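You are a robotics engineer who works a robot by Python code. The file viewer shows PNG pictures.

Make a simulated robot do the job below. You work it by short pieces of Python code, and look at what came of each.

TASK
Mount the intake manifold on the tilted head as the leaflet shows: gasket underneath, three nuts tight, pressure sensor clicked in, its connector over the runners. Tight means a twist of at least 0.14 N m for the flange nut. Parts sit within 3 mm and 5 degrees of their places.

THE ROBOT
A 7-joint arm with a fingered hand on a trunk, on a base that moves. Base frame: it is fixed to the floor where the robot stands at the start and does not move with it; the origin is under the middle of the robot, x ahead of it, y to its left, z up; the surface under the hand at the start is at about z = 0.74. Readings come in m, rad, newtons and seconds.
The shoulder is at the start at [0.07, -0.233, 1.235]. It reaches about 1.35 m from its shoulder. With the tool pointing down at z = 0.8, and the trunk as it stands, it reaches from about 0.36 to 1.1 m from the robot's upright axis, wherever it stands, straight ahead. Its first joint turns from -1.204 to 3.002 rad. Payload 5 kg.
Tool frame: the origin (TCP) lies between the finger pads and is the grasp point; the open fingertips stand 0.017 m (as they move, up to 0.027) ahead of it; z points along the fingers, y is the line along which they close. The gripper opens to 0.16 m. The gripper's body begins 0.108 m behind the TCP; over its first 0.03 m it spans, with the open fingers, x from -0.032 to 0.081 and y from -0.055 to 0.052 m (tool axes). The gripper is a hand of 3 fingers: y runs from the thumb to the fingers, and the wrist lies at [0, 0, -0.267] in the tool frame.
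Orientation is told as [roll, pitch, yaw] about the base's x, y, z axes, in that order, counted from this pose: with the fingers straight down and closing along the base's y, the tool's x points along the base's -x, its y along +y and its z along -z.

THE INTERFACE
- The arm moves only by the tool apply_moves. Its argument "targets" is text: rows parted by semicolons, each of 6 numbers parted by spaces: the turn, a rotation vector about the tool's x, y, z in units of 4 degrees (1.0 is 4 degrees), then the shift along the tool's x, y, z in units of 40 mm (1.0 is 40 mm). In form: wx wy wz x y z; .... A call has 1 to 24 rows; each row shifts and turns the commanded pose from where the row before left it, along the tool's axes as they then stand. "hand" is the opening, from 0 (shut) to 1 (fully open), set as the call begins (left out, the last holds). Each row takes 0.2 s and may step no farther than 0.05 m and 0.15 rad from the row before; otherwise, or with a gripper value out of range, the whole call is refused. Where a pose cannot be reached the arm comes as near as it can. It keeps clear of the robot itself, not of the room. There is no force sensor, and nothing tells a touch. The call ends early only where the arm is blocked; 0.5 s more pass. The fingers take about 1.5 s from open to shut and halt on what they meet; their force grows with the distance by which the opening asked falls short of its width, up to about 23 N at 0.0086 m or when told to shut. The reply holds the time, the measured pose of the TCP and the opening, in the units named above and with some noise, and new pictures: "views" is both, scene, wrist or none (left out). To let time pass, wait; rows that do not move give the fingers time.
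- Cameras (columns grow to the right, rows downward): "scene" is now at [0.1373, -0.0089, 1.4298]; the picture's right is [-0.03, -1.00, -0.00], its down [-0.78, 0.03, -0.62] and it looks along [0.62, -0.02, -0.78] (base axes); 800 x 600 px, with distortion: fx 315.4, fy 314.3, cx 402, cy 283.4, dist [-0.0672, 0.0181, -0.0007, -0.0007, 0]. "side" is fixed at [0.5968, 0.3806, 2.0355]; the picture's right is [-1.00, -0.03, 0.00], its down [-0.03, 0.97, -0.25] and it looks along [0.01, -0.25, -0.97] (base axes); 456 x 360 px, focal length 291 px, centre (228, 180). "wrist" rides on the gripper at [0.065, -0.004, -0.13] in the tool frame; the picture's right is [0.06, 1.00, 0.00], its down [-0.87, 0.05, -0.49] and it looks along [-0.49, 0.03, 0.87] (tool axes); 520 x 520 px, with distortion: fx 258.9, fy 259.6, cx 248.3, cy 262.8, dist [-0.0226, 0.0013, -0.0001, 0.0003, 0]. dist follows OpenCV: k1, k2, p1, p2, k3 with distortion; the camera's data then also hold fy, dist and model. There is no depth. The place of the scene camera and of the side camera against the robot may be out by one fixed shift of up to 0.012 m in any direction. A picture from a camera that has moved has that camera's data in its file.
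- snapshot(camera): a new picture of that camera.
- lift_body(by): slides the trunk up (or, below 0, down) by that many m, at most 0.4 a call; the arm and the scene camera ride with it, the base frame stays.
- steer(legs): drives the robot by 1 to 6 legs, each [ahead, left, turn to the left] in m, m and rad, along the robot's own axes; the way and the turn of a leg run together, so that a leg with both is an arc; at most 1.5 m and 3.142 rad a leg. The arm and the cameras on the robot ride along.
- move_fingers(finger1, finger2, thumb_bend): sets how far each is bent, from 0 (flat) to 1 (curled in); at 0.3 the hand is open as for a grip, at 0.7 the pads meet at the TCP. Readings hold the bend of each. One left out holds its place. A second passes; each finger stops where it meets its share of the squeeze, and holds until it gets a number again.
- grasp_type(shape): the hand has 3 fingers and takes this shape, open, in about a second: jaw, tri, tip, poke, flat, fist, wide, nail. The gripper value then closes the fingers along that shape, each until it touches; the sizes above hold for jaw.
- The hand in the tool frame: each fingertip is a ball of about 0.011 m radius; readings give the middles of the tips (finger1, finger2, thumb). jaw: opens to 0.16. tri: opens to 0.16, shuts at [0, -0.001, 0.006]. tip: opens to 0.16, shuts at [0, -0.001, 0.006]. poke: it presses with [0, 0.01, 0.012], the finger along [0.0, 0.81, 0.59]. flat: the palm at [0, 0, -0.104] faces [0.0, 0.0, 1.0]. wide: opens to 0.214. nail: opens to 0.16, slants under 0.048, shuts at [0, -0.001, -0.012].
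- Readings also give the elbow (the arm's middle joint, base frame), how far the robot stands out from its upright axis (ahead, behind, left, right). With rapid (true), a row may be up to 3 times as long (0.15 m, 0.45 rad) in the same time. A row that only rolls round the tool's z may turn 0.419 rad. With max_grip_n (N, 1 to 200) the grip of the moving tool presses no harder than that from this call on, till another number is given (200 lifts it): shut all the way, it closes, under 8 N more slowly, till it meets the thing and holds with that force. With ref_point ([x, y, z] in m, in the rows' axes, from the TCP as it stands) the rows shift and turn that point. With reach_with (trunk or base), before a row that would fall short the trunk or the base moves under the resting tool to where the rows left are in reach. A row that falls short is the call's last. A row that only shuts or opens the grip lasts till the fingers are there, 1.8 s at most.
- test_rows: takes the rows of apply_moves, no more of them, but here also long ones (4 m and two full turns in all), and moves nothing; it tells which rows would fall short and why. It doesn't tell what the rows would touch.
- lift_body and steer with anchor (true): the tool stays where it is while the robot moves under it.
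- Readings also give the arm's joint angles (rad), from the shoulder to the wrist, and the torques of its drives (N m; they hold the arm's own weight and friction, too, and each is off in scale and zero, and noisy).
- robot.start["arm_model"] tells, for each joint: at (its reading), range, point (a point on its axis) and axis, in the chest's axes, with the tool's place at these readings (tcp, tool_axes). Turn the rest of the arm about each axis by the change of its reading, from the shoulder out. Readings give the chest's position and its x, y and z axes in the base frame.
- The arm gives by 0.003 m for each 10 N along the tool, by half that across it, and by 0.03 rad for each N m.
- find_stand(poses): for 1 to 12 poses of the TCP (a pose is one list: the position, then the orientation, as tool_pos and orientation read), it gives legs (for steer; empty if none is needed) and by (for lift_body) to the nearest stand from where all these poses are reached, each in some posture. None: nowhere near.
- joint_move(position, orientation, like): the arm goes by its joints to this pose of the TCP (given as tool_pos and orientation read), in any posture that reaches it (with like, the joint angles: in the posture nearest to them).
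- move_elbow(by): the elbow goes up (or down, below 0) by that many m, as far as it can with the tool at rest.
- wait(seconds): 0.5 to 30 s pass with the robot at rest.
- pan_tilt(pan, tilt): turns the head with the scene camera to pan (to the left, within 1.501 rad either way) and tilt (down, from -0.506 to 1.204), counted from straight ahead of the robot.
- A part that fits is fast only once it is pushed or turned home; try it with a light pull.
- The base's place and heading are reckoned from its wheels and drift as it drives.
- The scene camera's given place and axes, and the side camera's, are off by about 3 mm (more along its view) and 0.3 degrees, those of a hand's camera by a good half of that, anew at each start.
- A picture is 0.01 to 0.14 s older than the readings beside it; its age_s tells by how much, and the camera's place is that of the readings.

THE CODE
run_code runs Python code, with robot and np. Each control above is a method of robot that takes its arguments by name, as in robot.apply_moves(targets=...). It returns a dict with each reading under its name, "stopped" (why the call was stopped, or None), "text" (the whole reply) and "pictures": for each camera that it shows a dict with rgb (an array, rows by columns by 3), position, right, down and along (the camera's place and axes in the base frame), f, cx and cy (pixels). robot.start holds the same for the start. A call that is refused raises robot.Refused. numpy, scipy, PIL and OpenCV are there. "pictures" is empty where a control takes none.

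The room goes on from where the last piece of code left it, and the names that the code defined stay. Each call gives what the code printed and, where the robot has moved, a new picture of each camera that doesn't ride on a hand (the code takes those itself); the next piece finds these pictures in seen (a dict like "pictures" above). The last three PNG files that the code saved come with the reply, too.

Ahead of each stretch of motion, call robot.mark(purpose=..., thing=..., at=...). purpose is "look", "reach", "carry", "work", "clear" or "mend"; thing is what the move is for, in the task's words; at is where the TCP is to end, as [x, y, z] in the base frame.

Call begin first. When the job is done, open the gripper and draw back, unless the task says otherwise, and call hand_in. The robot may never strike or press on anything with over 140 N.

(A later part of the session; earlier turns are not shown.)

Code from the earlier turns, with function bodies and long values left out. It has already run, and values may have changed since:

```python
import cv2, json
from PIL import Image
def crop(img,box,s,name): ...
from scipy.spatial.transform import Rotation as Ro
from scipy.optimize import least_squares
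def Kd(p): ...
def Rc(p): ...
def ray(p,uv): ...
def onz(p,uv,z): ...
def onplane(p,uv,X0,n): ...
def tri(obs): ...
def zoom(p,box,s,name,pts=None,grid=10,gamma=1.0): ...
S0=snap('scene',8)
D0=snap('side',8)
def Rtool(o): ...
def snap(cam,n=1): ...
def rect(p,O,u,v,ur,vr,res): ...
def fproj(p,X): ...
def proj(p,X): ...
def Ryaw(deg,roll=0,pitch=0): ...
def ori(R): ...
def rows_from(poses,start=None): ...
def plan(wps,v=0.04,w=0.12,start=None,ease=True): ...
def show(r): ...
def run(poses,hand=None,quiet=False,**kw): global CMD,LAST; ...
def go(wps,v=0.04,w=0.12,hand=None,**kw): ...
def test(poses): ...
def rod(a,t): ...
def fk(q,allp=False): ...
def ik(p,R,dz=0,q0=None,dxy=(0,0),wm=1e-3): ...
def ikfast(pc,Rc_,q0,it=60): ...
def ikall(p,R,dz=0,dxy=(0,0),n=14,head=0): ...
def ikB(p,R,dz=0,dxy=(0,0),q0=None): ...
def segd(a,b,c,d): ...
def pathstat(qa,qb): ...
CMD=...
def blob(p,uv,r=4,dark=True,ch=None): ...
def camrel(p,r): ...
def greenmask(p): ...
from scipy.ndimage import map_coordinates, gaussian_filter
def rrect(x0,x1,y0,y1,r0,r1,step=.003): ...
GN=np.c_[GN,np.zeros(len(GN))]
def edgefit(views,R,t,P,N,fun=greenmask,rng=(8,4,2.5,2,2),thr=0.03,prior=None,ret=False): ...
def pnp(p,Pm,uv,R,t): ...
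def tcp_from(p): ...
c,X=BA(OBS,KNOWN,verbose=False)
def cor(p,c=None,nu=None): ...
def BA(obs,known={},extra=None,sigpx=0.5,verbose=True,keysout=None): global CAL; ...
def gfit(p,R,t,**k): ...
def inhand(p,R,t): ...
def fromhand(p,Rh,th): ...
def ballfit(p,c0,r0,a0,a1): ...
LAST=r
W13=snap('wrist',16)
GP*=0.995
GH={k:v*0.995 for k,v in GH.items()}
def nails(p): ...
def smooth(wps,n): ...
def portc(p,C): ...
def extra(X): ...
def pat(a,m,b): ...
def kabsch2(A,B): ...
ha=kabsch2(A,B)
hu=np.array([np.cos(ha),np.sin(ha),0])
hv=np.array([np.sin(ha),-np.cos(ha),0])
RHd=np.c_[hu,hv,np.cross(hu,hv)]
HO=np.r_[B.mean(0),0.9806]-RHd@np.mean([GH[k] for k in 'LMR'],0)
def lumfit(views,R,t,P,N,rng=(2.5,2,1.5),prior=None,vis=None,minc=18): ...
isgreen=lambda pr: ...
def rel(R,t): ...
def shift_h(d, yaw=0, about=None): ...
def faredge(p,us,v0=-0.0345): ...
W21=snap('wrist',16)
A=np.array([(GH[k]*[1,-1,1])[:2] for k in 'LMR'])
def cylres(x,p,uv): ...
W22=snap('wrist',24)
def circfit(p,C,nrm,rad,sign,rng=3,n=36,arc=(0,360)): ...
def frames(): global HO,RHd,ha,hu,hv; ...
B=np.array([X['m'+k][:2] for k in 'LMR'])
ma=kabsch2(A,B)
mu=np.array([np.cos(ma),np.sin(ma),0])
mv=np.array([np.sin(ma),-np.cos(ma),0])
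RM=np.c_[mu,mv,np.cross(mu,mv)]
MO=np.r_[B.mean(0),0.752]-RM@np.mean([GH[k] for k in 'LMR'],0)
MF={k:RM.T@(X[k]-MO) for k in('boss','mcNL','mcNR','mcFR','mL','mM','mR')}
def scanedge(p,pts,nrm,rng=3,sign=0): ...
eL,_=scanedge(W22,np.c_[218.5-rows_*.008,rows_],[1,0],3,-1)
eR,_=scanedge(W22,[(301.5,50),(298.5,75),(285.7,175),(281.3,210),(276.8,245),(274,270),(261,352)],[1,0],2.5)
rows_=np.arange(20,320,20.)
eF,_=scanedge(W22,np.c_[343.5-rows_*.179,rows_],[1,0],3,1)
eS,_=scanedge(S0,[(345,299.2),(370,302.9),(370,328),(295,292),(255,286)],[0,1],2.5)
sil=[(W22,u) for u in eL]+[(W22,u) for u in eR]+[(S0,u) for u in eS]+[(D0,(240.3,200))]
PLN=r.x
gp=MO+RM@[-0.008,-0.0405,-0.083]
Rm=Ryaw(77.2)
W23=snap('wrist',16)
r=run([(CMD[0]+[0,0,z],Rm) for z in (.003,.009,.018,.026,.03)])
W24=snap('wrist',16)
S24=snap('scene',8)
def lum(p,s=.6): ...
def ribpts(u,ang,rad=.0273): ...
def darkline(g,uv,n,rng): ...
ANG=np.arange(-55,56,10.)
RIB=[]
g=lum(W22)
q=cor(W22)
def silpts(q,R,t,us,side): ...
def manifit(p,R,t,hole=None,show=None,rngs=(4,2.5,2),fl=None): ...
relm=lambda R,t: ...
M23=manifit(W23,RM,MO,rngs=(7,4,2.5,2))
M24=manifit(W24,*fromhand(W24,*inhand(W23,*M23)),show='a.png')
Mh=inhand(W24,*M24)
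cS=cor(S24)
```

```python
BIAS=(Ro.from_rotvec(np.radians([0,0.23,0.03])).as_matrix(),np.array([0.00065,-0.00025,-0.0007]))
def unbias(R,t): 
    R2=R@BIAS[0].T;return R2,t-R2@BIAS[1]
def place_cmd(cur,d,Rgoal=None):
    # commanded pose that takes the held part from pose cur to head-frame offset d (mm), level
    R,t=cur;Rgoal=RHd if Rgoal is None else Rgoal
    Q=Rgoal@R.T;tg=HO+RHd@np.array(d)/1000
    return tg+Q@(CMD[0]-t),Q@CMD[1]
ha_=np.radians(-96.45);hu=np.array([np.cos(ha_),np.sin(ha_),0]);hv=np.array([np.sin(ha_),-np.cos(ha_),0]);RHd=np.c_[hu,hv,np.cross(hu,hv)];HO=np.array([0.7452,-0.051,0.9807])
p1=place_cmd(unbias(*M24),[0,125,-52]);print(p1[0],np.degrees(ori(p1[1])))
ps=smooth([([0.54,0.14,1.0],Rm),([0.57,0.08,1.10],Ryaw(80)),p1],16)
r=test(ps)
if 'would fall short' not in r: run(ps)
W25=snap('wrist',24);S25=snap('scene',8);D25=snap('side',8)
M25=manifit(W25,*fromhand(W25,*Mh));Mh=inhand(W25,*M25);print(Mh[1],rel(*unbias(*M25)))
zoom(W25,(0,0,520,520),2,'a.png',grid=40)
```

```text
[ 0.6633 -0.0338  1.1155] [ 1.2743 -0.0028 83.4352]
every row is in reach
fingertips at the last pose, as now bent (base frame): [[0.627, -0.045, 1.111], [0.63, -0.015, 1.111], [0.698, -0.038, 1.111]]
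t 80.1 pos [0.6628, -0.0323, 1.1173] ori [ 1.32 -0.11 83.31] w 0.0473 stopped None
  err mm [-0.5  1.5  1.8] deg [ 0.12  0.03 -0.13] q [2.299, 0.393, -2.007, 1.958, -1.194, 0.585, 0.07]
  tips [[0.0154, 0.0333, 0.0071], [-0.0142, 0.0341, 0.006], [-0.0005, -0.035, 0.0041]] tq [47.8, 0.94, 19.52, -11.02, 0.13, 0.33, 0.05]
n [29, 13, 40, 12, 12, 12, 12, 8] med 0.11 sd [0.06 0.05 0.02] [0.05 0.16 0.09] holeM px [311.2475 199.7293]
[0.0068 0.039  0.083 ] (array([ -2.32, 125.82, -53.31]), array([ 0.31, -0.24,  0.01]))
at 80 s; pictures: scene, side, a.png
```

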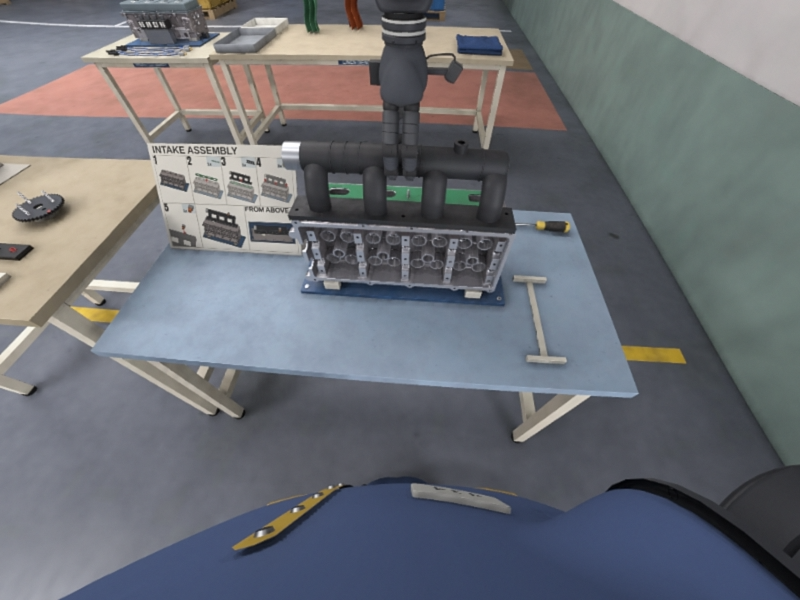

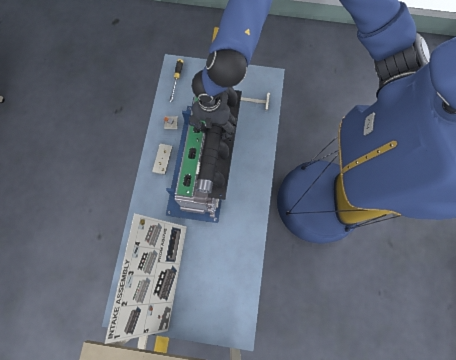

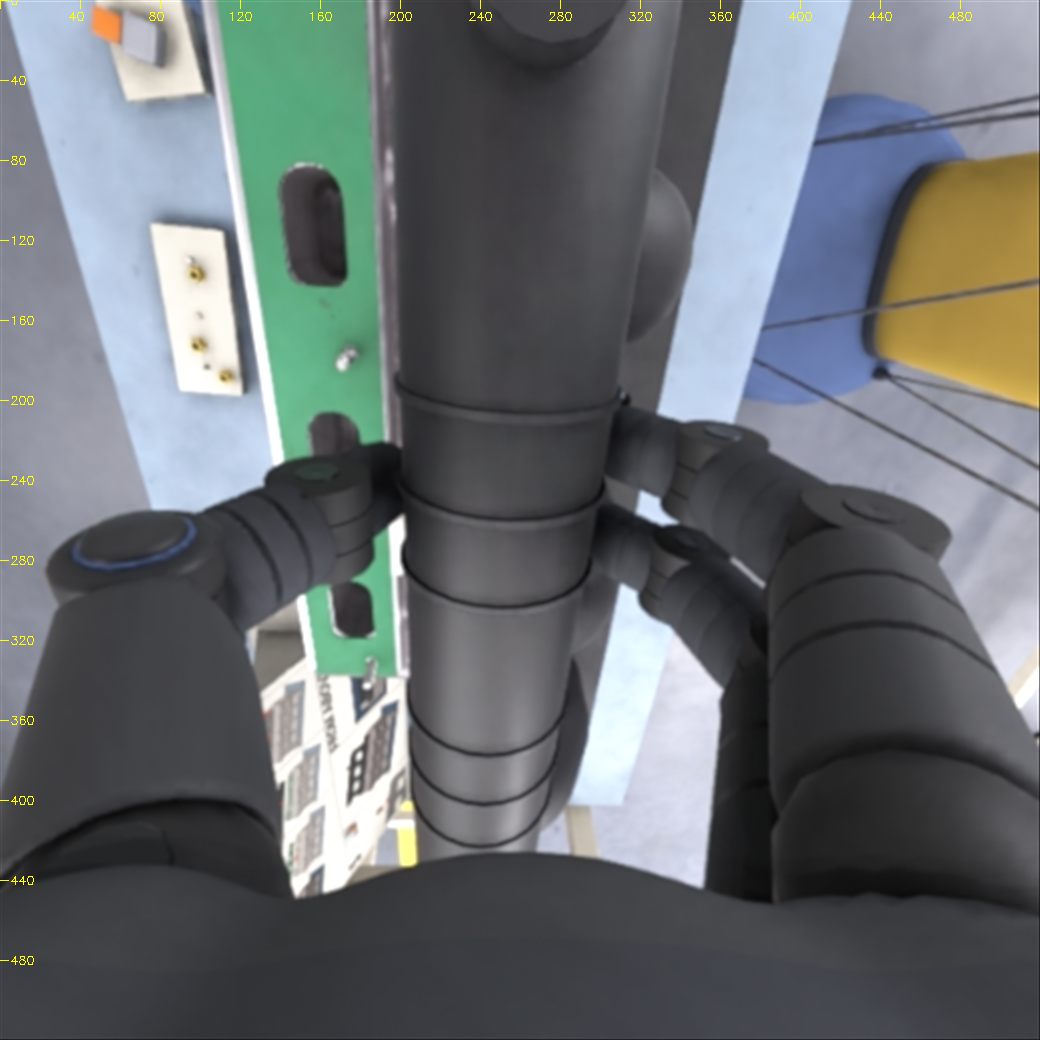

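```python
c25=cor(W25)
a=np.hstack([zoom(W25,(158,163,190,195),18,None,grid=5,pts=fproj(c25,np.array([X['sM'],X['sMb']+[0,0,.0015]]))),zoom(W25,(170,320,202,352),18,None,grid=5,pts=fproj(c25,np.array([X['sL'],X['sLb']+[0,0,.0015]])))]);Image.fromarray(a).save('a.png')
pr=np.r_[.0005,.0005,1,1,1,.0003]
for p in (W21,W25):
    R,t=lumfit([cor(p)],RHd,HO+[0,0,.0015],GP,GN,rng=(4,2.5,2,1.5),vis=isgreen,prior=pr);print(rel(R,t))
    R,t=edgefit([cor(p)],RHd,HO+[0,0,.0015],GP,GN,rng=(4,2.5,2,1.5),prior=pr/10);print(rel(R,t))
cS=cor(S25);R,t=unbias(*M25)
zoom(S25,(275,135,525,240),5.6,'b.png',gamma=.7,pts=fproj(cS,np.array([t+R@GH[k] for k in 'LMR']+[X['sM'],X['sMb']])))
```

```text
n [242] med 0.244 (array([-0.14,  0.01, -1.49]), array([-0.  ,  0.  , -0.04]))
n [309] med 0.29
(array([-2.03, -0.11,  0.8 ]), array([-0.  ,  0.  ,  0.04]))
  n [187] med 0.281 (array([-0.22,  1.01, -1.49]), array([-0.  ,  0.  , -0.01]))
n [275] med 0.284
(array([-0.36,  0.31,  0.62]), array([-0.  , -0.  ,  0.22]))
at 80 s; pictures: a.png, b.png
```

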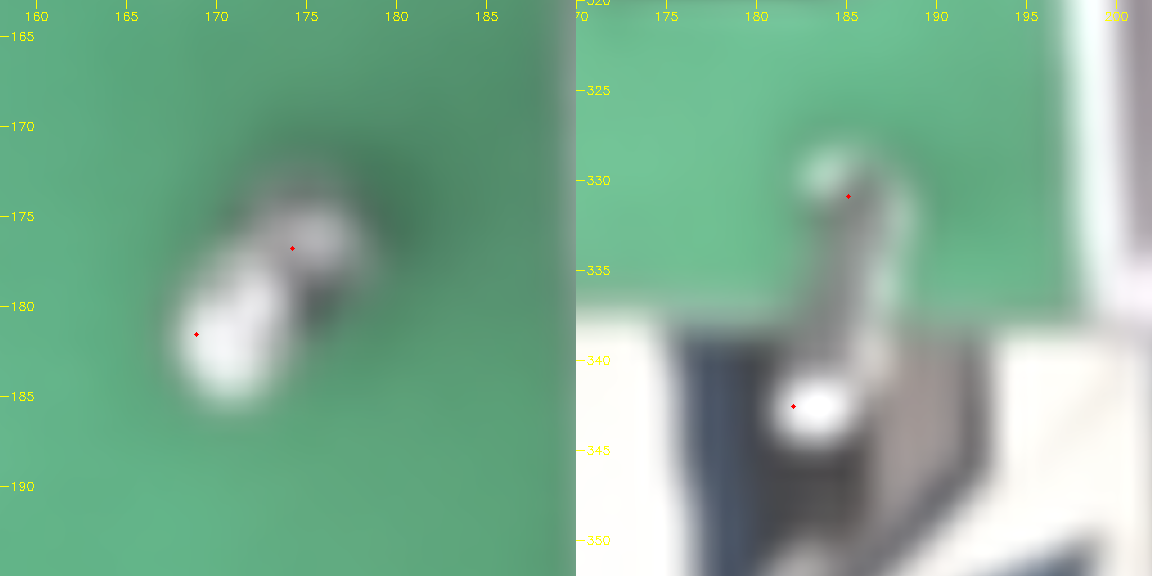

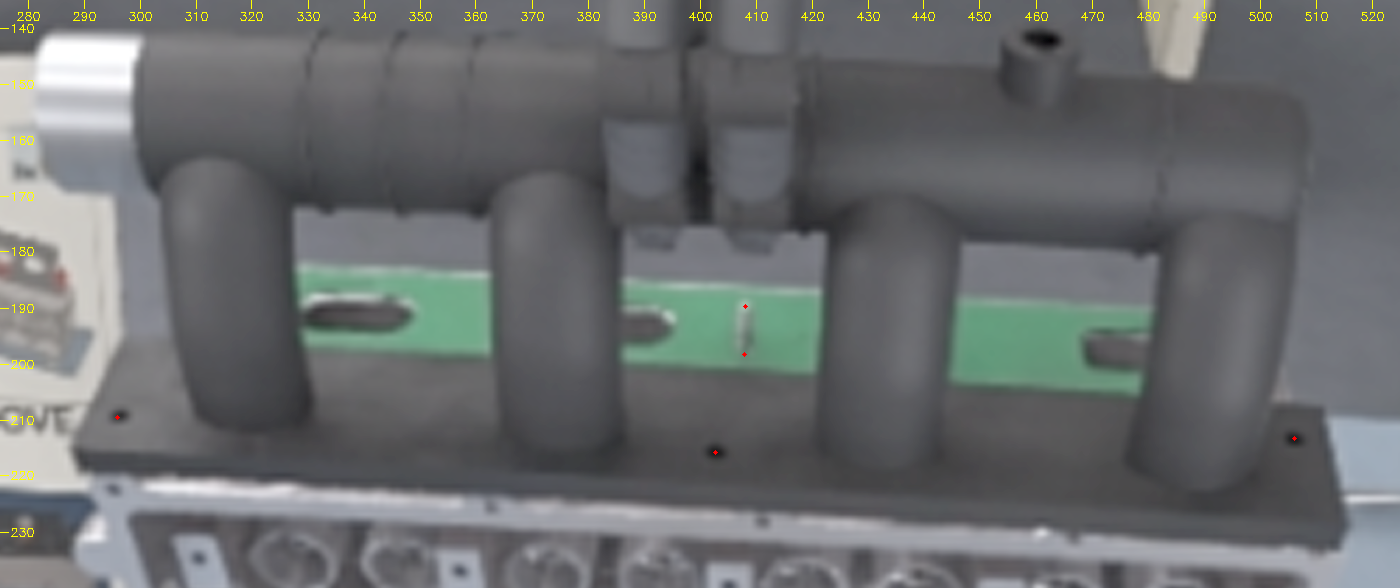

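```python
R,t=unbias(*M25);t=t-RHd@[-.0004,.00135,0]
p1=place_cmd((R,t),[0,0,-39]);pm=place_cmd((R,t),[0,15,-47])
r=run(smooth([pm,p1],9))
W26=snap('wrist',24);S26=snap('scene',16);D26=snap('side',16)
M26=manifit(W26,*fromhand(W26,*Mh));Mh=inhand(W26,*M26);print(Mh[1],rel(*unbias(*M26)))
zoom(W26,(0,0,520,520),2,'a.png',grid=40)
R,t=unbias(*M26);cS=cor(S26)
zoom(S26,(295,160,515,220),6.5,'b.png',gamma=.7,pts=fproj(cS,np.array([t+R@GH[k] for k in 'LMR']+[X['sMb'],X['sLb']])))
zoom(D26,(160,130,220,210),14,'c.png',gamma=.7)
```

```text
t 82.7 pos [0.7868, -0.0494, 1.1014] ori [ 1.49  0.11 83.42] w 0.0473 stopped None
  err mm [-0.4  0.   0.5] deg [ 0.11 -0.11 -0.03] q [2.238, 0.314, -2.119, 1.662, -1.21, 0.616, -0.178]
  tips [[0.0154, 0.0333, 0.0071], [-0.0142, 0.0341, 0.006], [-0.0005, -0.035, 0.0041]] tq [56.73, 1.63, 19.86, -11.26, -0.06, 0.37, 0.09]
n [30, 15, 40, 12, 12, 12, 12, 8] med 0.09 sd [0.06 0.04 0.02] [0.05 0.14 0.08] holeM px [310.8143 199.8741]
[0.0066 0.0388 0.0835] (array([  1.61,  -0.82, -36.84]), array([0.34, 0.02, 0.07]))
at 83 s; pictures: scene, side, a.png, b.png, c.png
```

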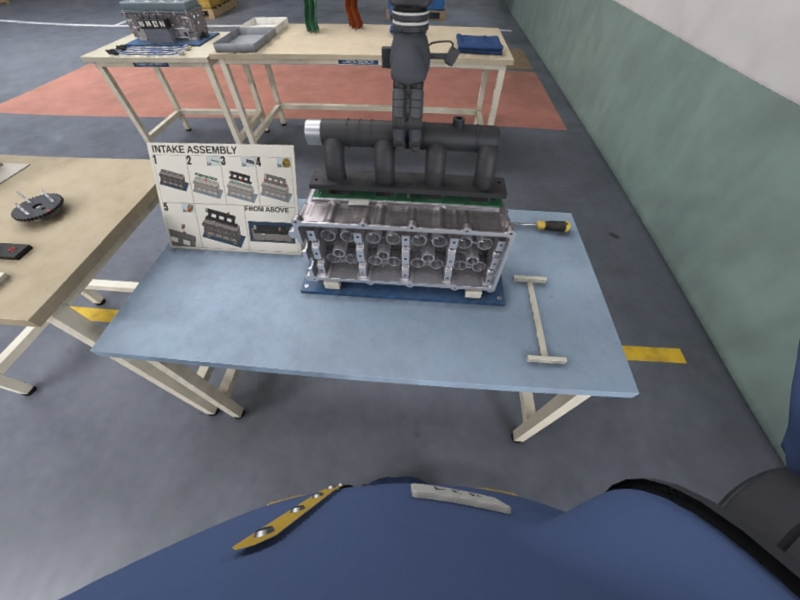

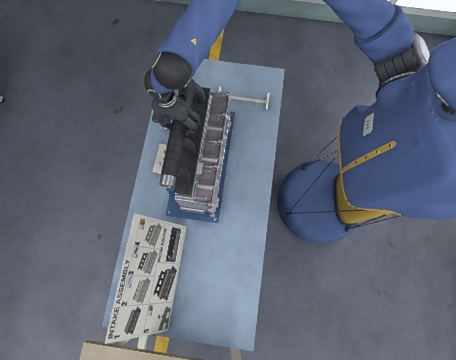

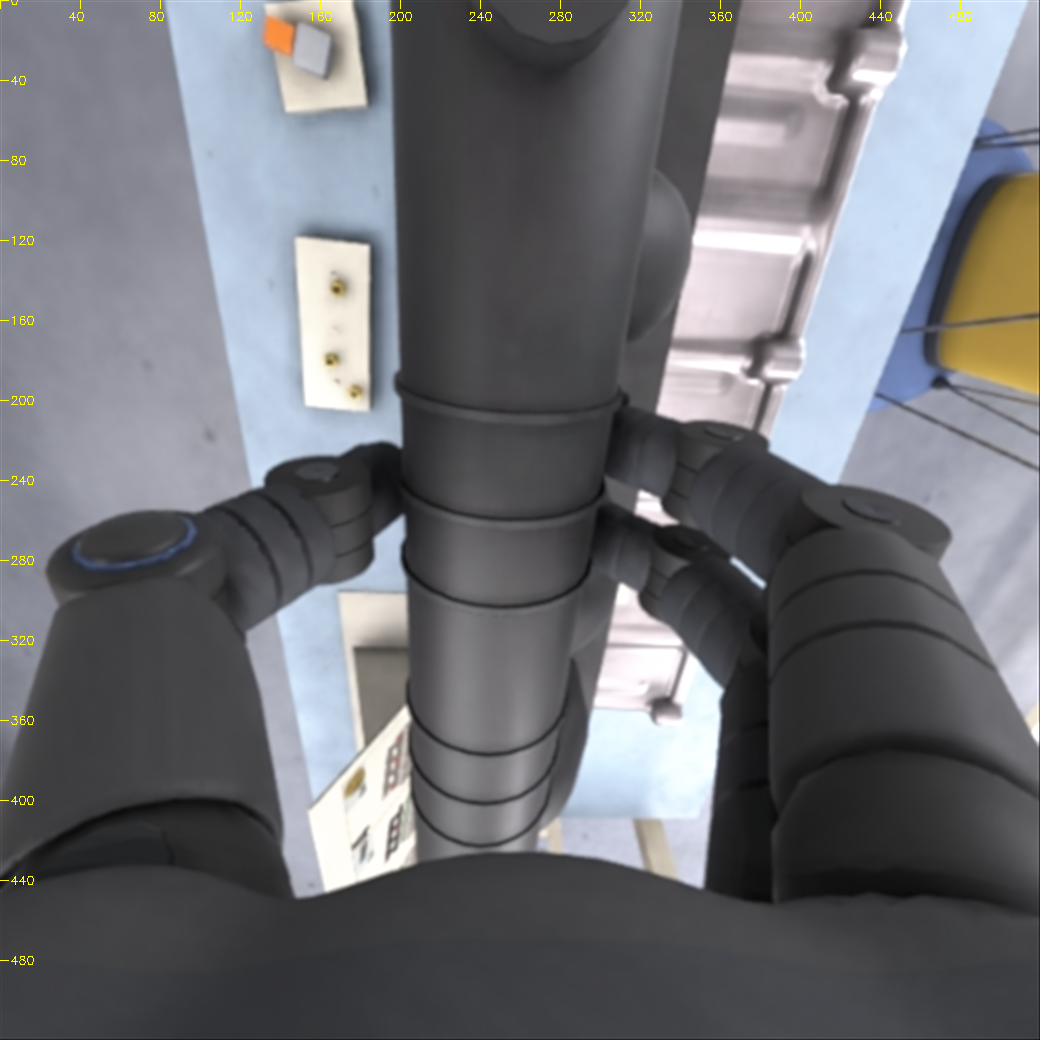

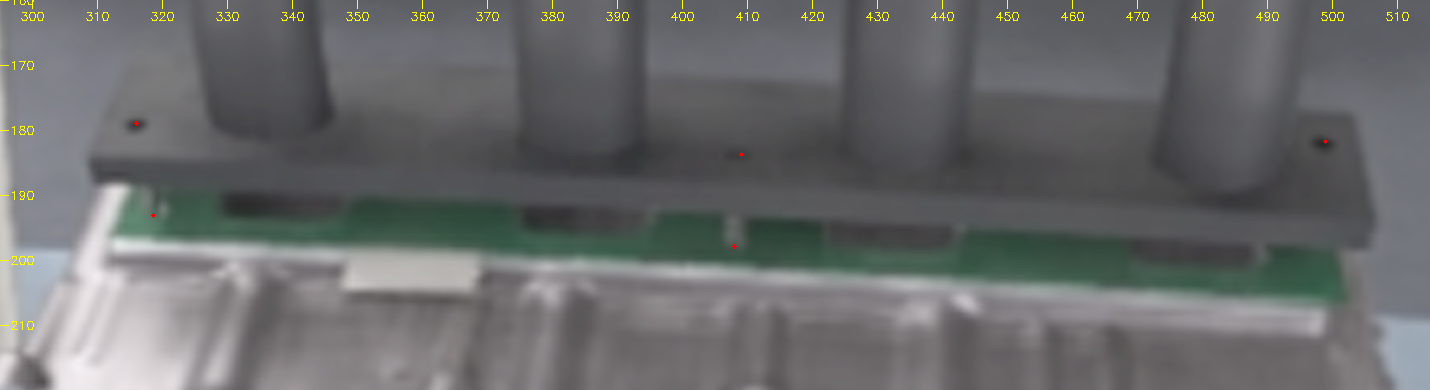

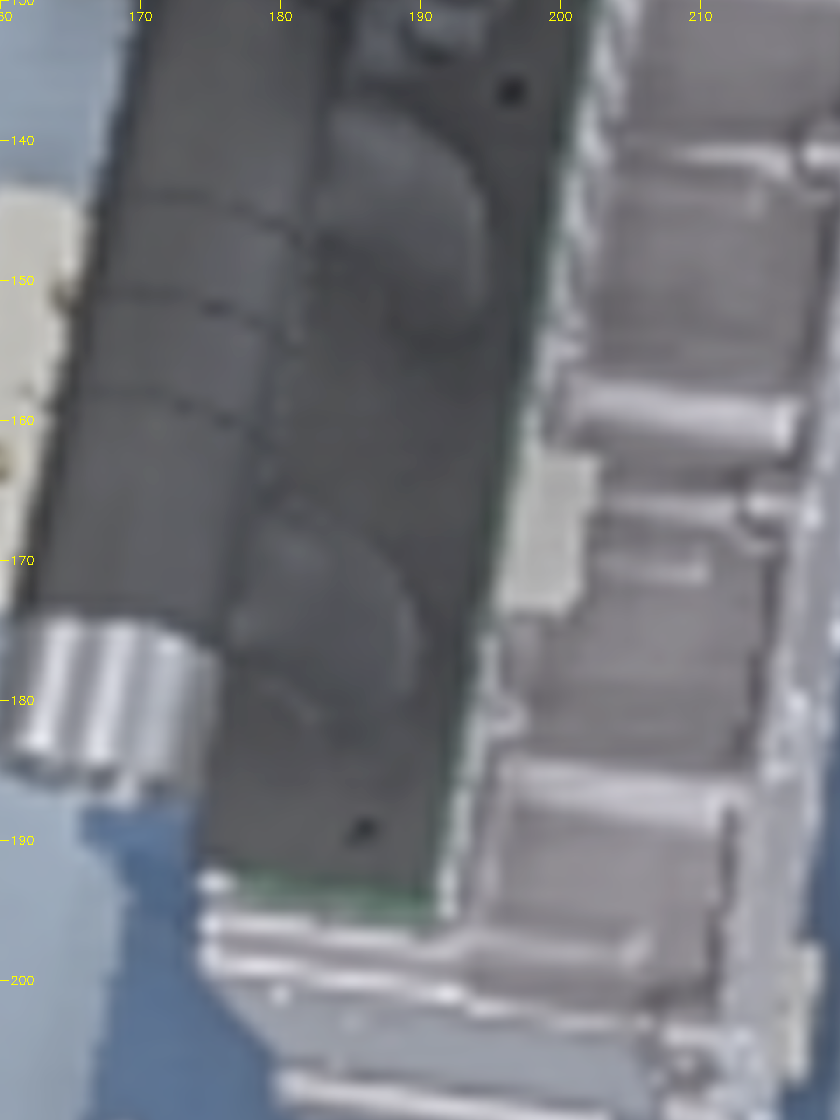

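```python
def shiftest(a,b):
    a=gaussian_filter(a.astype(np.float32).mean(2),2);b=gaussian_filter(b.astype(np.float32).mean(2),2)
    a=(a-gaussian_filter(a,25)).astype(np.float32);b=(b-gaussian_filter(b,25)).astype(np.float32)
    m=25;res=cv2.matchTemplate(b,a[m:-m,m:-m],cv2.TM_CCOEFF_NORMED);j,i=np.unravel_index(res.argmax(),res.shape)
    return i-m,j-m,res.max()
vis=[]
for nm,ur,vr in (('bossM',(-.03,.03),(.095,.15)),('bossR',(.075,.135),(.095,.15)),('bossL',(-.245,-.19),(.095,.15))):
    for z in (0.955,0.965,0.975):
        O=np.r_[HO[:2],z];a=rect(cor(W21),O,hu,hv,ur,vr,.0002);b=rect(cor(W26),O,hu,hv,ur,vr,.0002);c=rect(cor(W13),O,hu,hv,ur,vr,.0002)
        i,j,s=shiftest(a,b);i2,j2,s2=shiftest(a,c);print(nm,z,'W26 shift mm',i*.2,j*.2,round(s,2),' W13',i2*.2,j2*.2,round(s2,2))
        if z==0.965: vis.append(np.hstack([a[:270,:270],b[:270,:270],c[:270,:270]]))
Image.fromarray(np.vstack(vis)).save('a.png')
for z in (0.748,0.752,0.756):
    O=np.array([0.915,-0.045,z]);a=rect(cor(W21),O,hu,hv,(-.09,.09),(-.045,.04),.0002);b=rect(cor(W26),O,hu,hv,(-.09,.09),(-.045,.04),.0002);c=rect(cor(W25),O,hu,hv,(-.09,.09),(-.045,.04),.0002)
    print('tray',z,np.array(shiftest(a,b))*.2,np.array(shiftest(a,c))*.2)
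cS=cor(S26);cD=cor(D26)
for k,uv in (('L',(315.9,179)),('R',(498.6,182.1))): print(k,RHd.T@(onz(cS,blob(S26,uv,2.5),HO[2]+.038)-X['s'+k])*1000)
for k,uv in (('L',(186,189.3)),('M',(196.5,136.5))): print(k,RHd.T@(onz(cD,blob(D26,uv,1.8),HO[2]+.038)-X['s'+k])*1000)
```

```text
bossM 0.955 W26 shift mm 1.0 1.6 0.78  W13 -5.0 -5.0 0.2
bossM 0.965 W26 shift mm 0.8 0.4 0.74  W13 -5.0 -2.4000000000000004 0.4
bossM 0.975 W26 shift mm 0.8 -0.2 0.56  W13 -2.4000000000000004 0.6000000000000001 0.54
bossR 0.955 W26 shift mm 3.0 1.6 0.53  W13 -5.0 -5.0 0.12
bossR 0.965 W26 shift mm 4.0 0.6000000000000001 0.47  W13 -5.0 -2.4000000000000004 0.11
bossR 0.975 W26 shift mm 4.4 -0.6000000000000001 0.35  W13 0.2 -1.2000000000000002 0.1
bossL 0.955 W26 shift mm -3.4000000000000004 0.8 0.53  W13 0.8 -4.6000000000000005 0.27
bossL 0.965 W26 shift mm 4.2 -0.2 0.47  W13 5.0 -1.8 0.26
bossL 0.975 W26 shift mm 5.0 5.0 0.28  W13 4.0 0.2 0.03
tray 0.748 [ 1.2    -0.4     0.1936] [-0.2     0.8     0.1874]
tray 0.752 [ 1.2    -1.      0.1939] [-0.2     1.2     0.1927]
tray 0.756 [ 1.2   -1.4    0.194] [-0.4     1.6     0.1937]
L [  1.7792   1.1451 -15.1633]
R [  0.4566   2.8326 -15.1268]
L [  2.5096  -0.6563 -15.1633]
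M [  0.9102  -0.0354 -15.0435]
at 83 s; pictures: a.png
```

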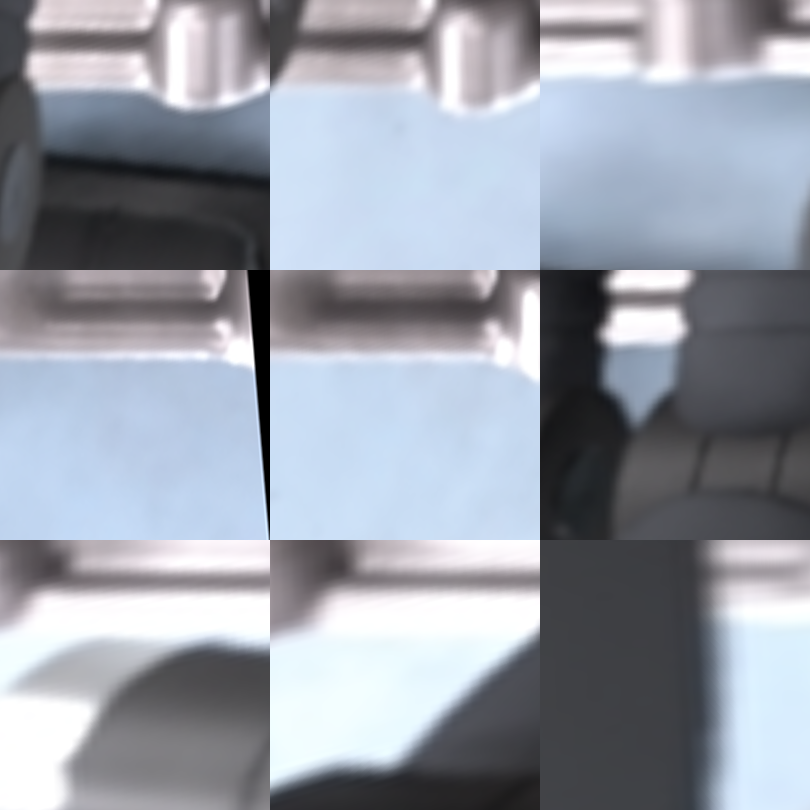

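```python
Mh26=Mh
r=run([shift_h(d) for d in ([-.7,0,1],[-.7,0,2.5],[-.7,0,4],[-.7,0,6],[-.7,0,8])])
W27=snap('wrist',16);S27=snap('scene',8)
def mcheck(p):
    global Mh
    M=manifit(p,*fromhand(p,*Mh));h=inhand(p,*M);print('in hand change mm',((h[1]-Mh26[1])*1000).round(2),'deg',np.degrees(Ro.from_matrix(Mh26[0].T@h[0]).as_rotvec()).round(2),'rel',rel(*unbias(*M)));Mh=h;return M
M27=mcheck(W27)
Image.fromarray(np.vstack([zoom(p,(295,165,515,215),6.5,None,gamma=.7) for p in (S26,S27)])).save('b.png')
```

```text
t 84.1 pos [0.7856, -0.0483, 1.0933] ori [ 1.49  0.17 83.42] w 0.0473 stopped None
  err mm [-1.7  0.4  0.4] deg [ 0.06 -0.1  -0.03] q [2.232, 0.311, -2.128, 1.663, -1.199, 0.611, -0.171]
  tips [[0.0154, 0.0333, 0.0071], [-0.0142, 0.0341, 0.006], [-0.0005, -0.035, 0.0041]] tq [57.03, 2.14, 19.7, -11.61, 0.05, 0.45, 0.08]
n [30, 15, 40, 12, 12, 12, 12, 8] med 0.10 sd [0.06 0.04 0.02] [0.05 0.14 0.08] holeM px [310.787  200.0328]
in hand change mm [-0.17  0.02  0.08] deg [-0.03 -0.09 -0.05] rel (array([ -1.29,  -0.4 , -28.62]), array([ 0.16, -0.02,  0.02]))
at 84 s; pictures: scene, side, b.png
```

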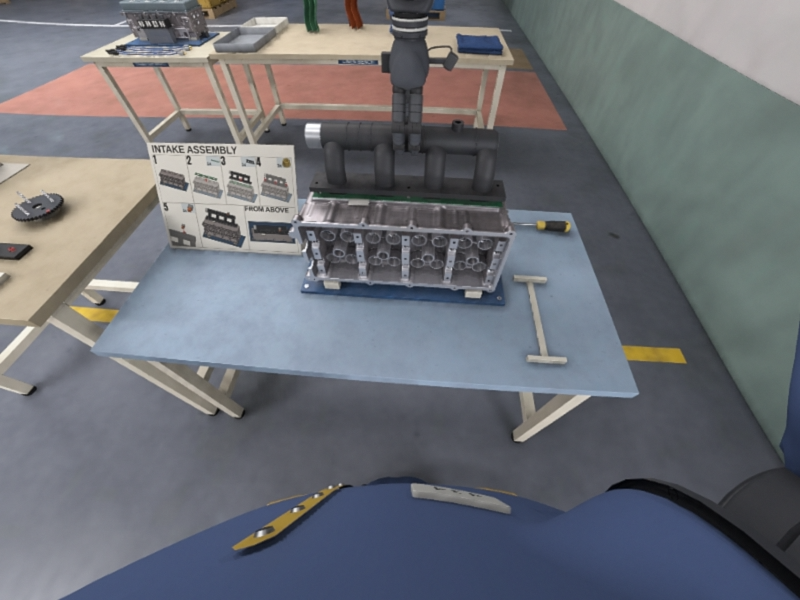

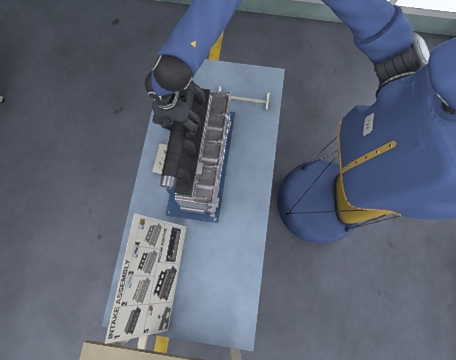

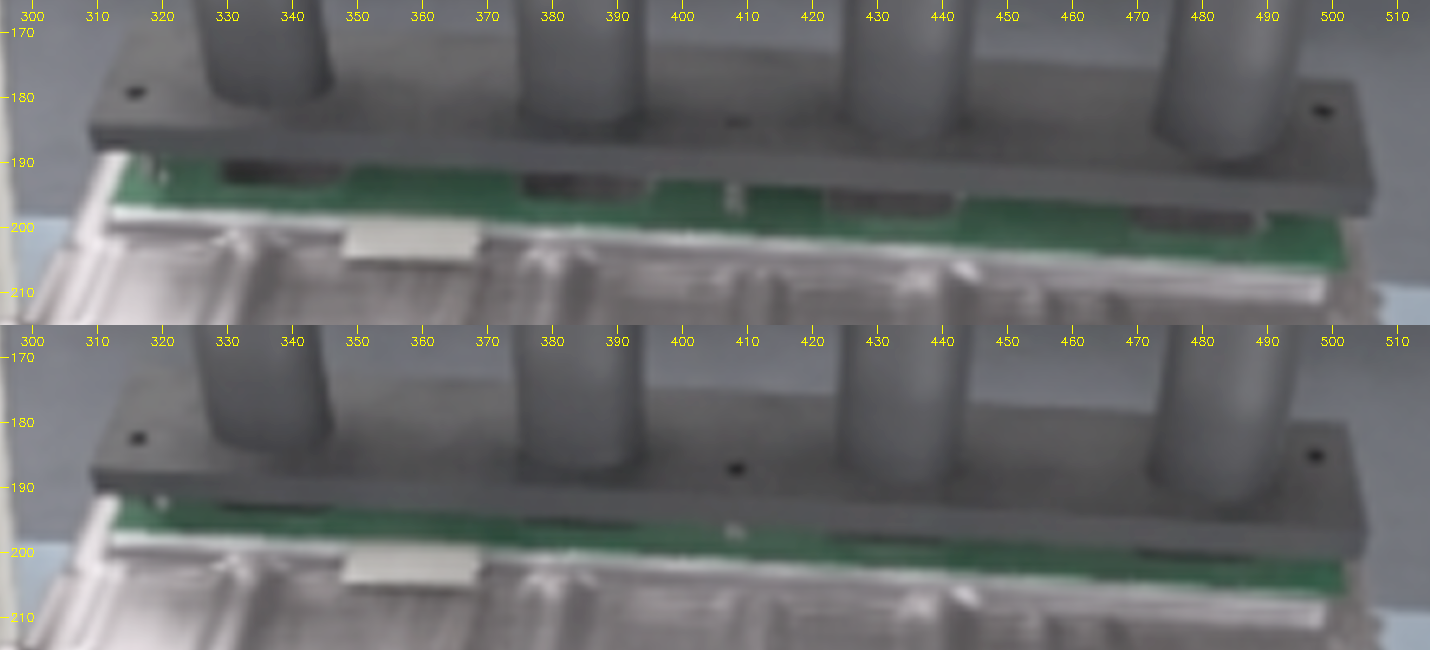

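```python
r=run([shift_h([0,0,d]) for d in (3,7,11,14,16,17.5)])
W28=snap('wrist',16);S28=snap('scene',8);M28=mcheck(W28)
Image.fromarray(np.vstack([zoom(p,(295,165,515,215),6.5,None,gamma=.7) for p in (S27,S28)])).save('b.png')
```

```text
clock: 86.1
tool_pos: [0.7928, -0.0471, 1.1125]
orientation: [-0.001, -0.005, 1.458]
width: 0.0277
shape: jaw
bend: [0.69, 0.69, 0.64]
fingertips: [[0.015, 0.0162, 0.0036], [-0.0153, 0.0158, 0.0032], [0.0001, -0.017, -0.0002]]
joint angles: [2.248, 0.311, -2.117, 1.649, -1.208, 0.607, -0.185]
joint torques: [36.13, -2.75, 10.52, -1.79, -0.03, 2.17, 0.03]
elbow: [0.5068, -0.3732, 1.5596]
joints allow a turn about the tool's z of: [3.142, -2.967]
trunk travel left (down, up): [-0.626, 0.314]
robot x, y, heading: [0.001, 0.0009, 0.001]
stands out: [0.872, 0.28, 0.28, 0.471]
chest position: [0.0054, -0.0024, 1.2348]
chest axes: [[1.0, 0.0002, -0.0043], [-0.0002, 1.0, 0.0027], [0.0043, -0.0027, 1.0]]
head pan, tilt: [-0.033, 0.899]
stopped in row 6: the arm was blocked; the commanded pose is now the measured one
t 86.1 pos [0.7928, -0.0471, 1.1125] ori [-0.06 -0.29 83.54] w 0.0277 stopped stopped in row 6: the arm was blocked; the commanded pose is now the measured one
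  err mm [ 5.5  1.6 37.1] deg [ 0.34 -1.69  0.09] q [2.248, 0.311, -2.117, 1.649, -1.208, 0.607, -0.185]
  tips [[0.015, 0.0162, 0.0036], [-0.0153, 0.0158, 0.0032], [0.0001, -0.017, -0.0002]] tq [36.13, -2.75, 10.52, -1.79, -0.03, 2.17, 0.03]
n [19, 3, 31, 0, 3, 4, 3, 3] med 0.20 sd [0.16 0.09 0.03] [0.11 0.44 0.25] holeM px [312.8769 193.9754]
in hand change mm [ 5.65  0.01 -3.4 ] deg [ 1.15  1.75 -0.57] rel (array([  3.73, -10.21, -50.97]), array([ 2.98,  1.34, -0.62]))
at 86 s; pictures: scene, side, b.png
```

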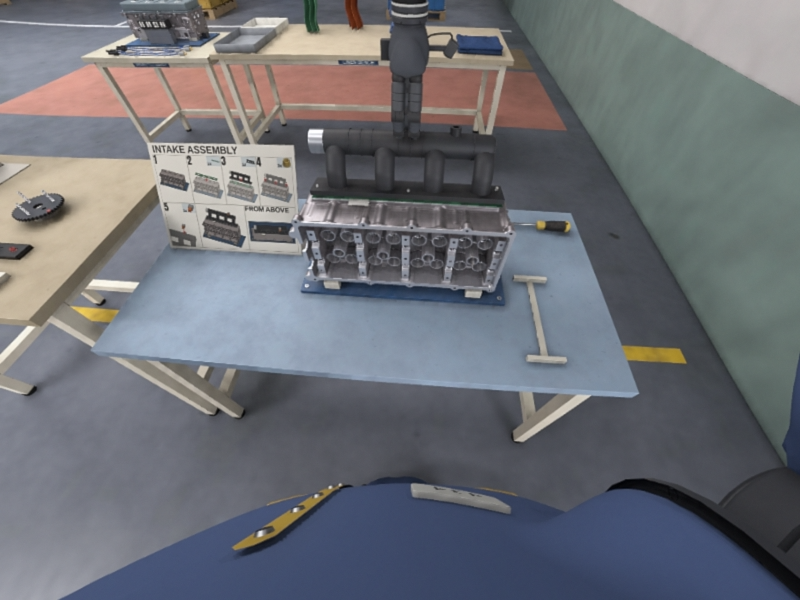

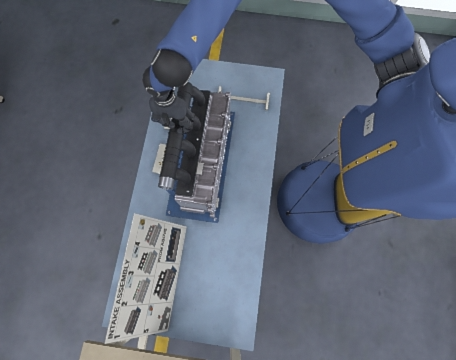

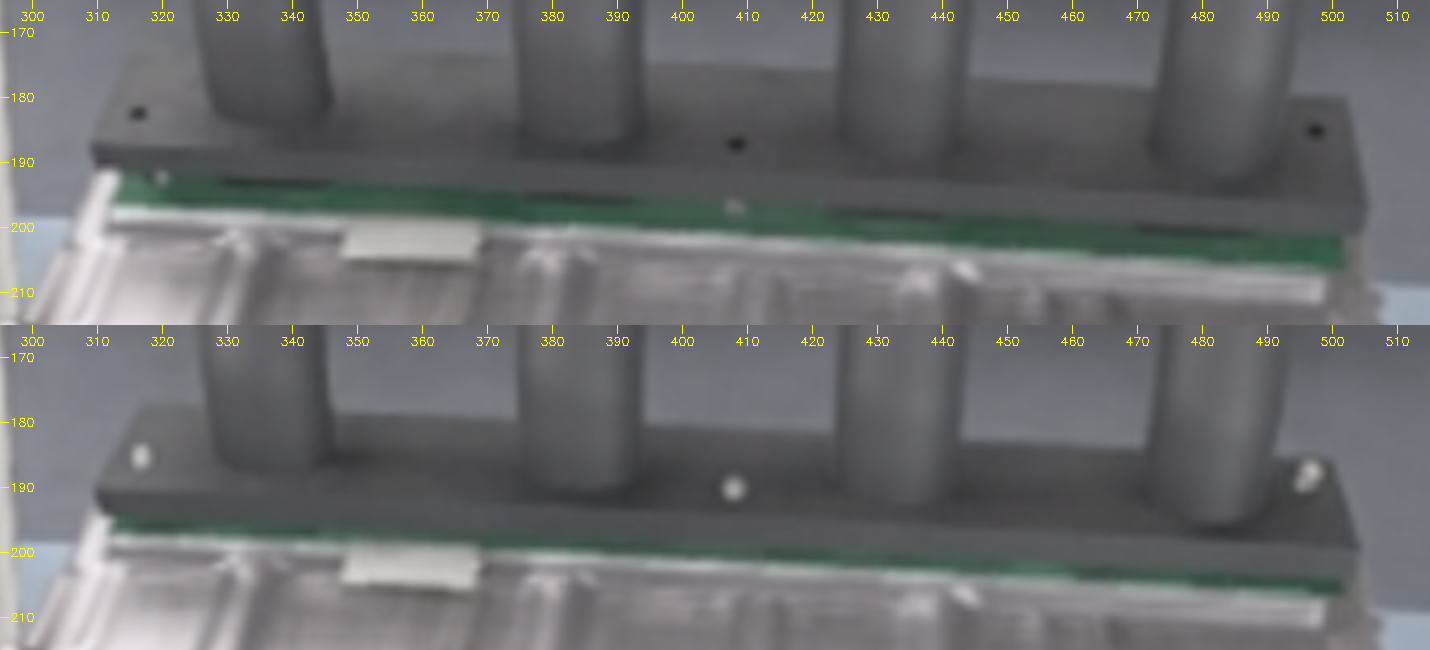

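```python
def sync(r=None):
    global CMD
    r=r or LAST;CMD=[np.array(r['tool_pos'],float),Rtool(r['orientation'])]
sync()
_run=run
def run(poses,hand=None,quiet=False,**kw):
    r=_run(poses,hand,quiet,**kw)
    if r['stopped'] and 'commanded pose is now the measured' in r['stopped']: sync(r)
    return r
robot.mark(purpose='mend',thing='intake manifold',at=CMD[0].tolist())
r=run([(CMD[0],CMD[1])],hand=0.075/0.16)
W29=snap('wrist',16);S29=snap('scene',8);D29=snap('side',8)
Image.fromarray(np.vstack([zoom(p,(295,115,515,215),6,None,gamma=.7) for p in (S28,S29)])).save('b.png')
Image.fromarray(np.hstack([zoom(p,(130,0,400,440),2.4,None,grid=40,gamma=.7) for p in (W28,W29)])).save('a.png')
```

```text
t 87.4 pos [0.7902, -0.0479, 1.1006] ori [ 0.69 -0.11 83.48] w 0.075 stopped None
  err mm [ -2.6  -0.8 -11.9] deg [-0.09  0.76 -0.05] q [2.236, 0.314, -2.117, 1.656, -1.204, 0.607, -0.18]
  tips [[0.0147, 0.0472, 0.007], [-0.0145, 0.0481, 0.007], [0.0, -0.0504, 0.0047]] tq [49.18, -0.03, 15.54, -9.42, -0.01, 0.26, 0.09]
at 87 s; pictures: scene, side, b.png, a.png
```

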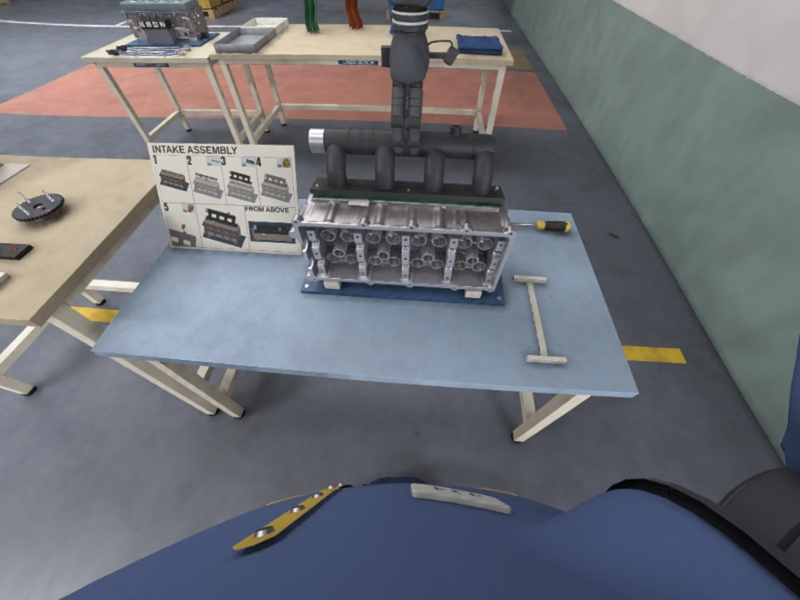

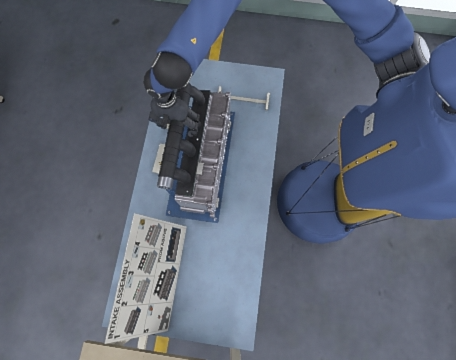

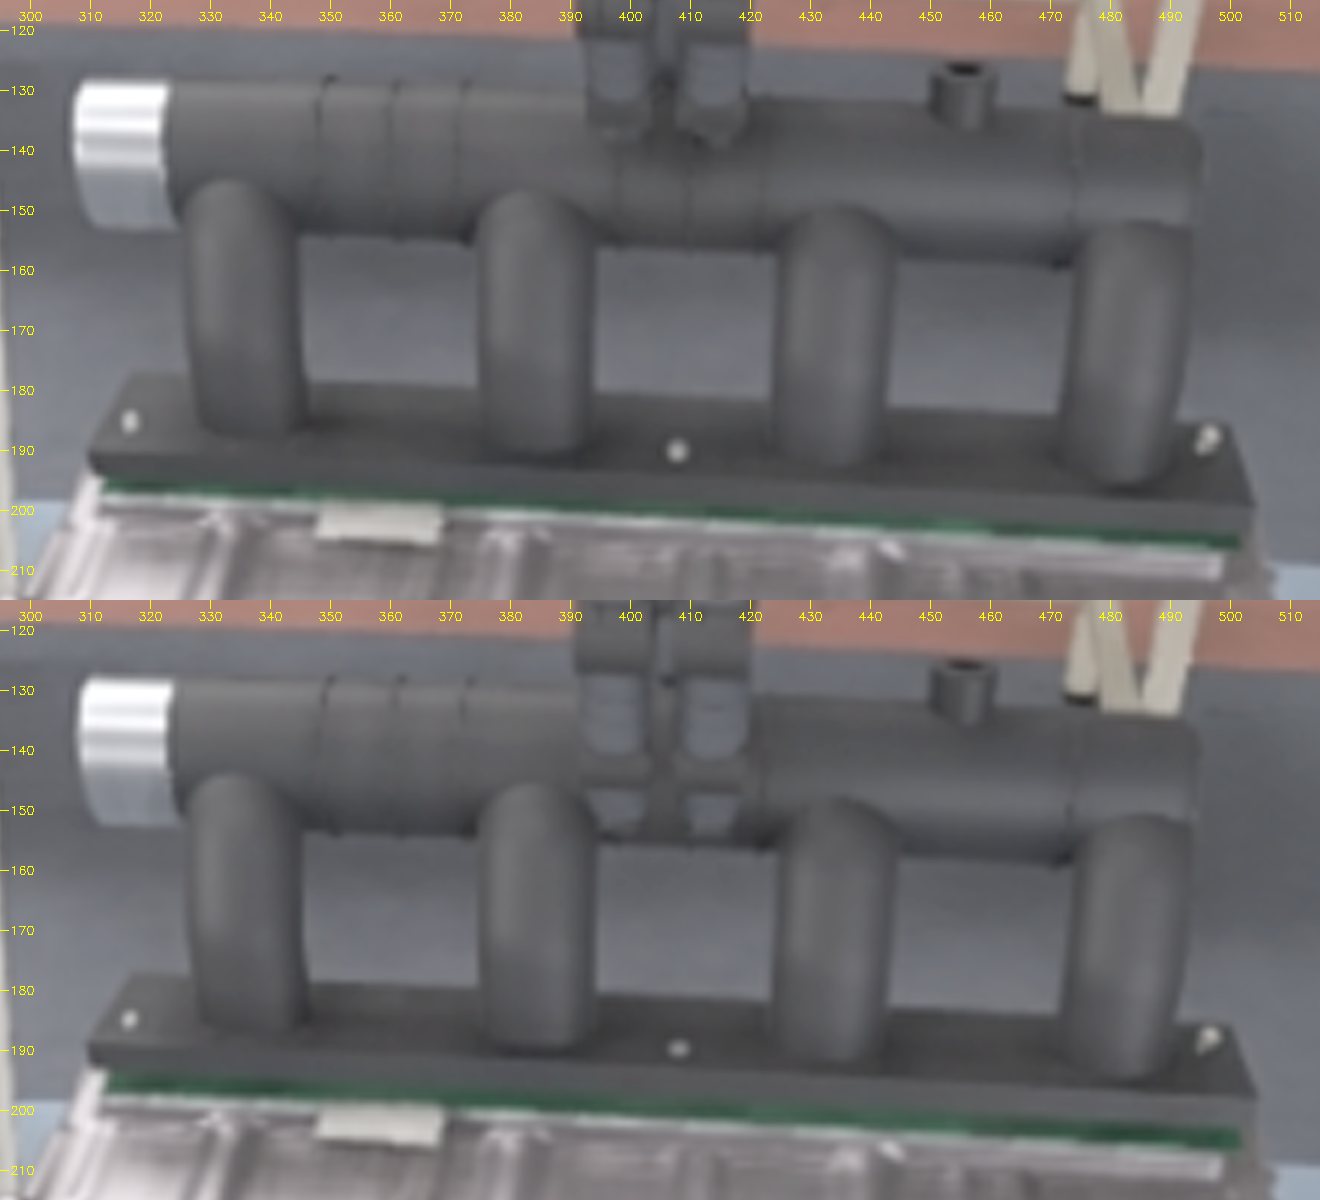

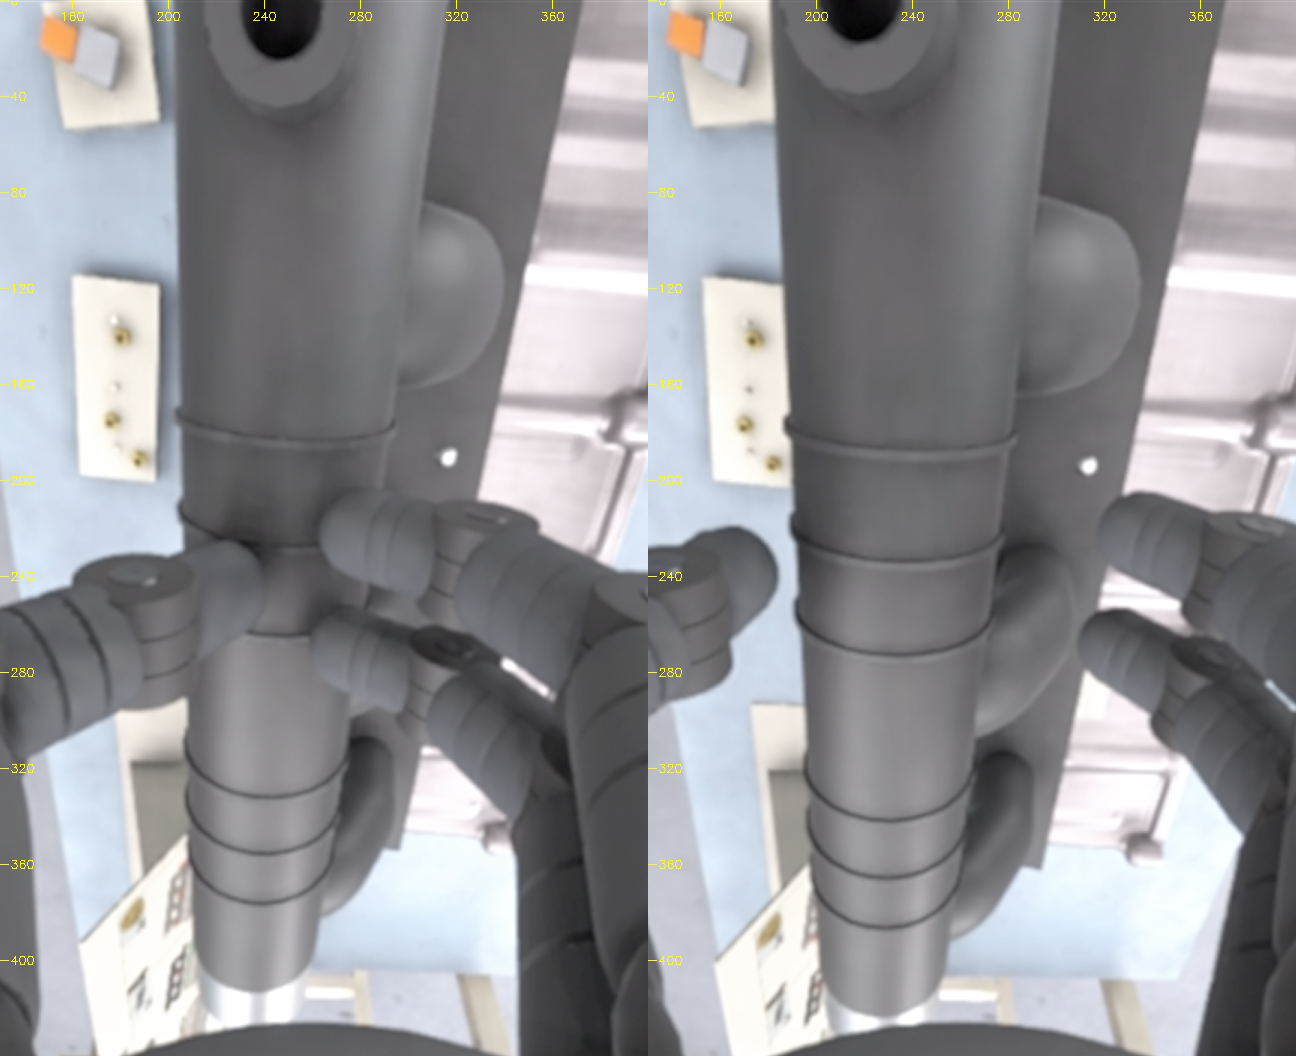

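```python
c29=cor(W29)
Pm=[GH['M'],MF['mcNL']*[1,1,0]]+[ribpts(u,np.array([0.]))[0] for u in RIB]+[MF['boss']+[-.012,0,0]]
R,t=pnp(c29,Pm,[(313.5,194),(294,362),(234,233.5),(232,272.5),(231,341.7),(230,365.5),(229,386.3),(217,38)],RHd@Ro.from_rotvec([.14,0,0]).as_matrix(),HO+[0,0,.018])
print(rel(R,t))
M29=manifit(W29,R,t,rngs=(8,5,3,2),show='a.png',fl=np.r_[np.arange(.0,.135,.004),np.arange(-.21,-.1,.004)]);print(rel(*unbias(*M29)))
R,t=unbias(*M29)
print('far bottom edge',RHd.T@(t+R@[0,-.033,.012]-HO)*1000,'near bottom',RHd.T@(t+R@[0,.0284,.012]-HO)*1000,'plenum',RHd.T@(t+R@[0,PLN[0],PLN[1]]-HO)*1000)
tp_,Rt_=tcp_from(W29);print('tips',(tp_+np.array(LAST['fingertips'])@Rt_.T-HO)@RHd*1000)
```

```text
(array([  2.21,  -1.39, -18.05]), array([-8.19, -0.06, -1.72]))
n [39, 16, 60, 12, 12, 12, 12, 11] med 0.09 sd [0.07 0.04 0.01] [0.04 0.14 0.08] holeM px [312.1059 193.7002]
(array([  0.57,  -1.32, -18.55]), array([-9.78, -0.03, -0.15]))
far bottom edge [  0.4757 -31.8052  -1.1199] near bottom [  0.6383  28.703  -11.5454] plenum [  0.4795 -55.3383 -93.2724]
tips [[   8.2111    1.2434 -113.7882]
 [ -20.9889    2.1402 -113.8671]
 [  -6.4757  -96.3776 -115.0467]]
at 87 s; pictures: a.png
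```

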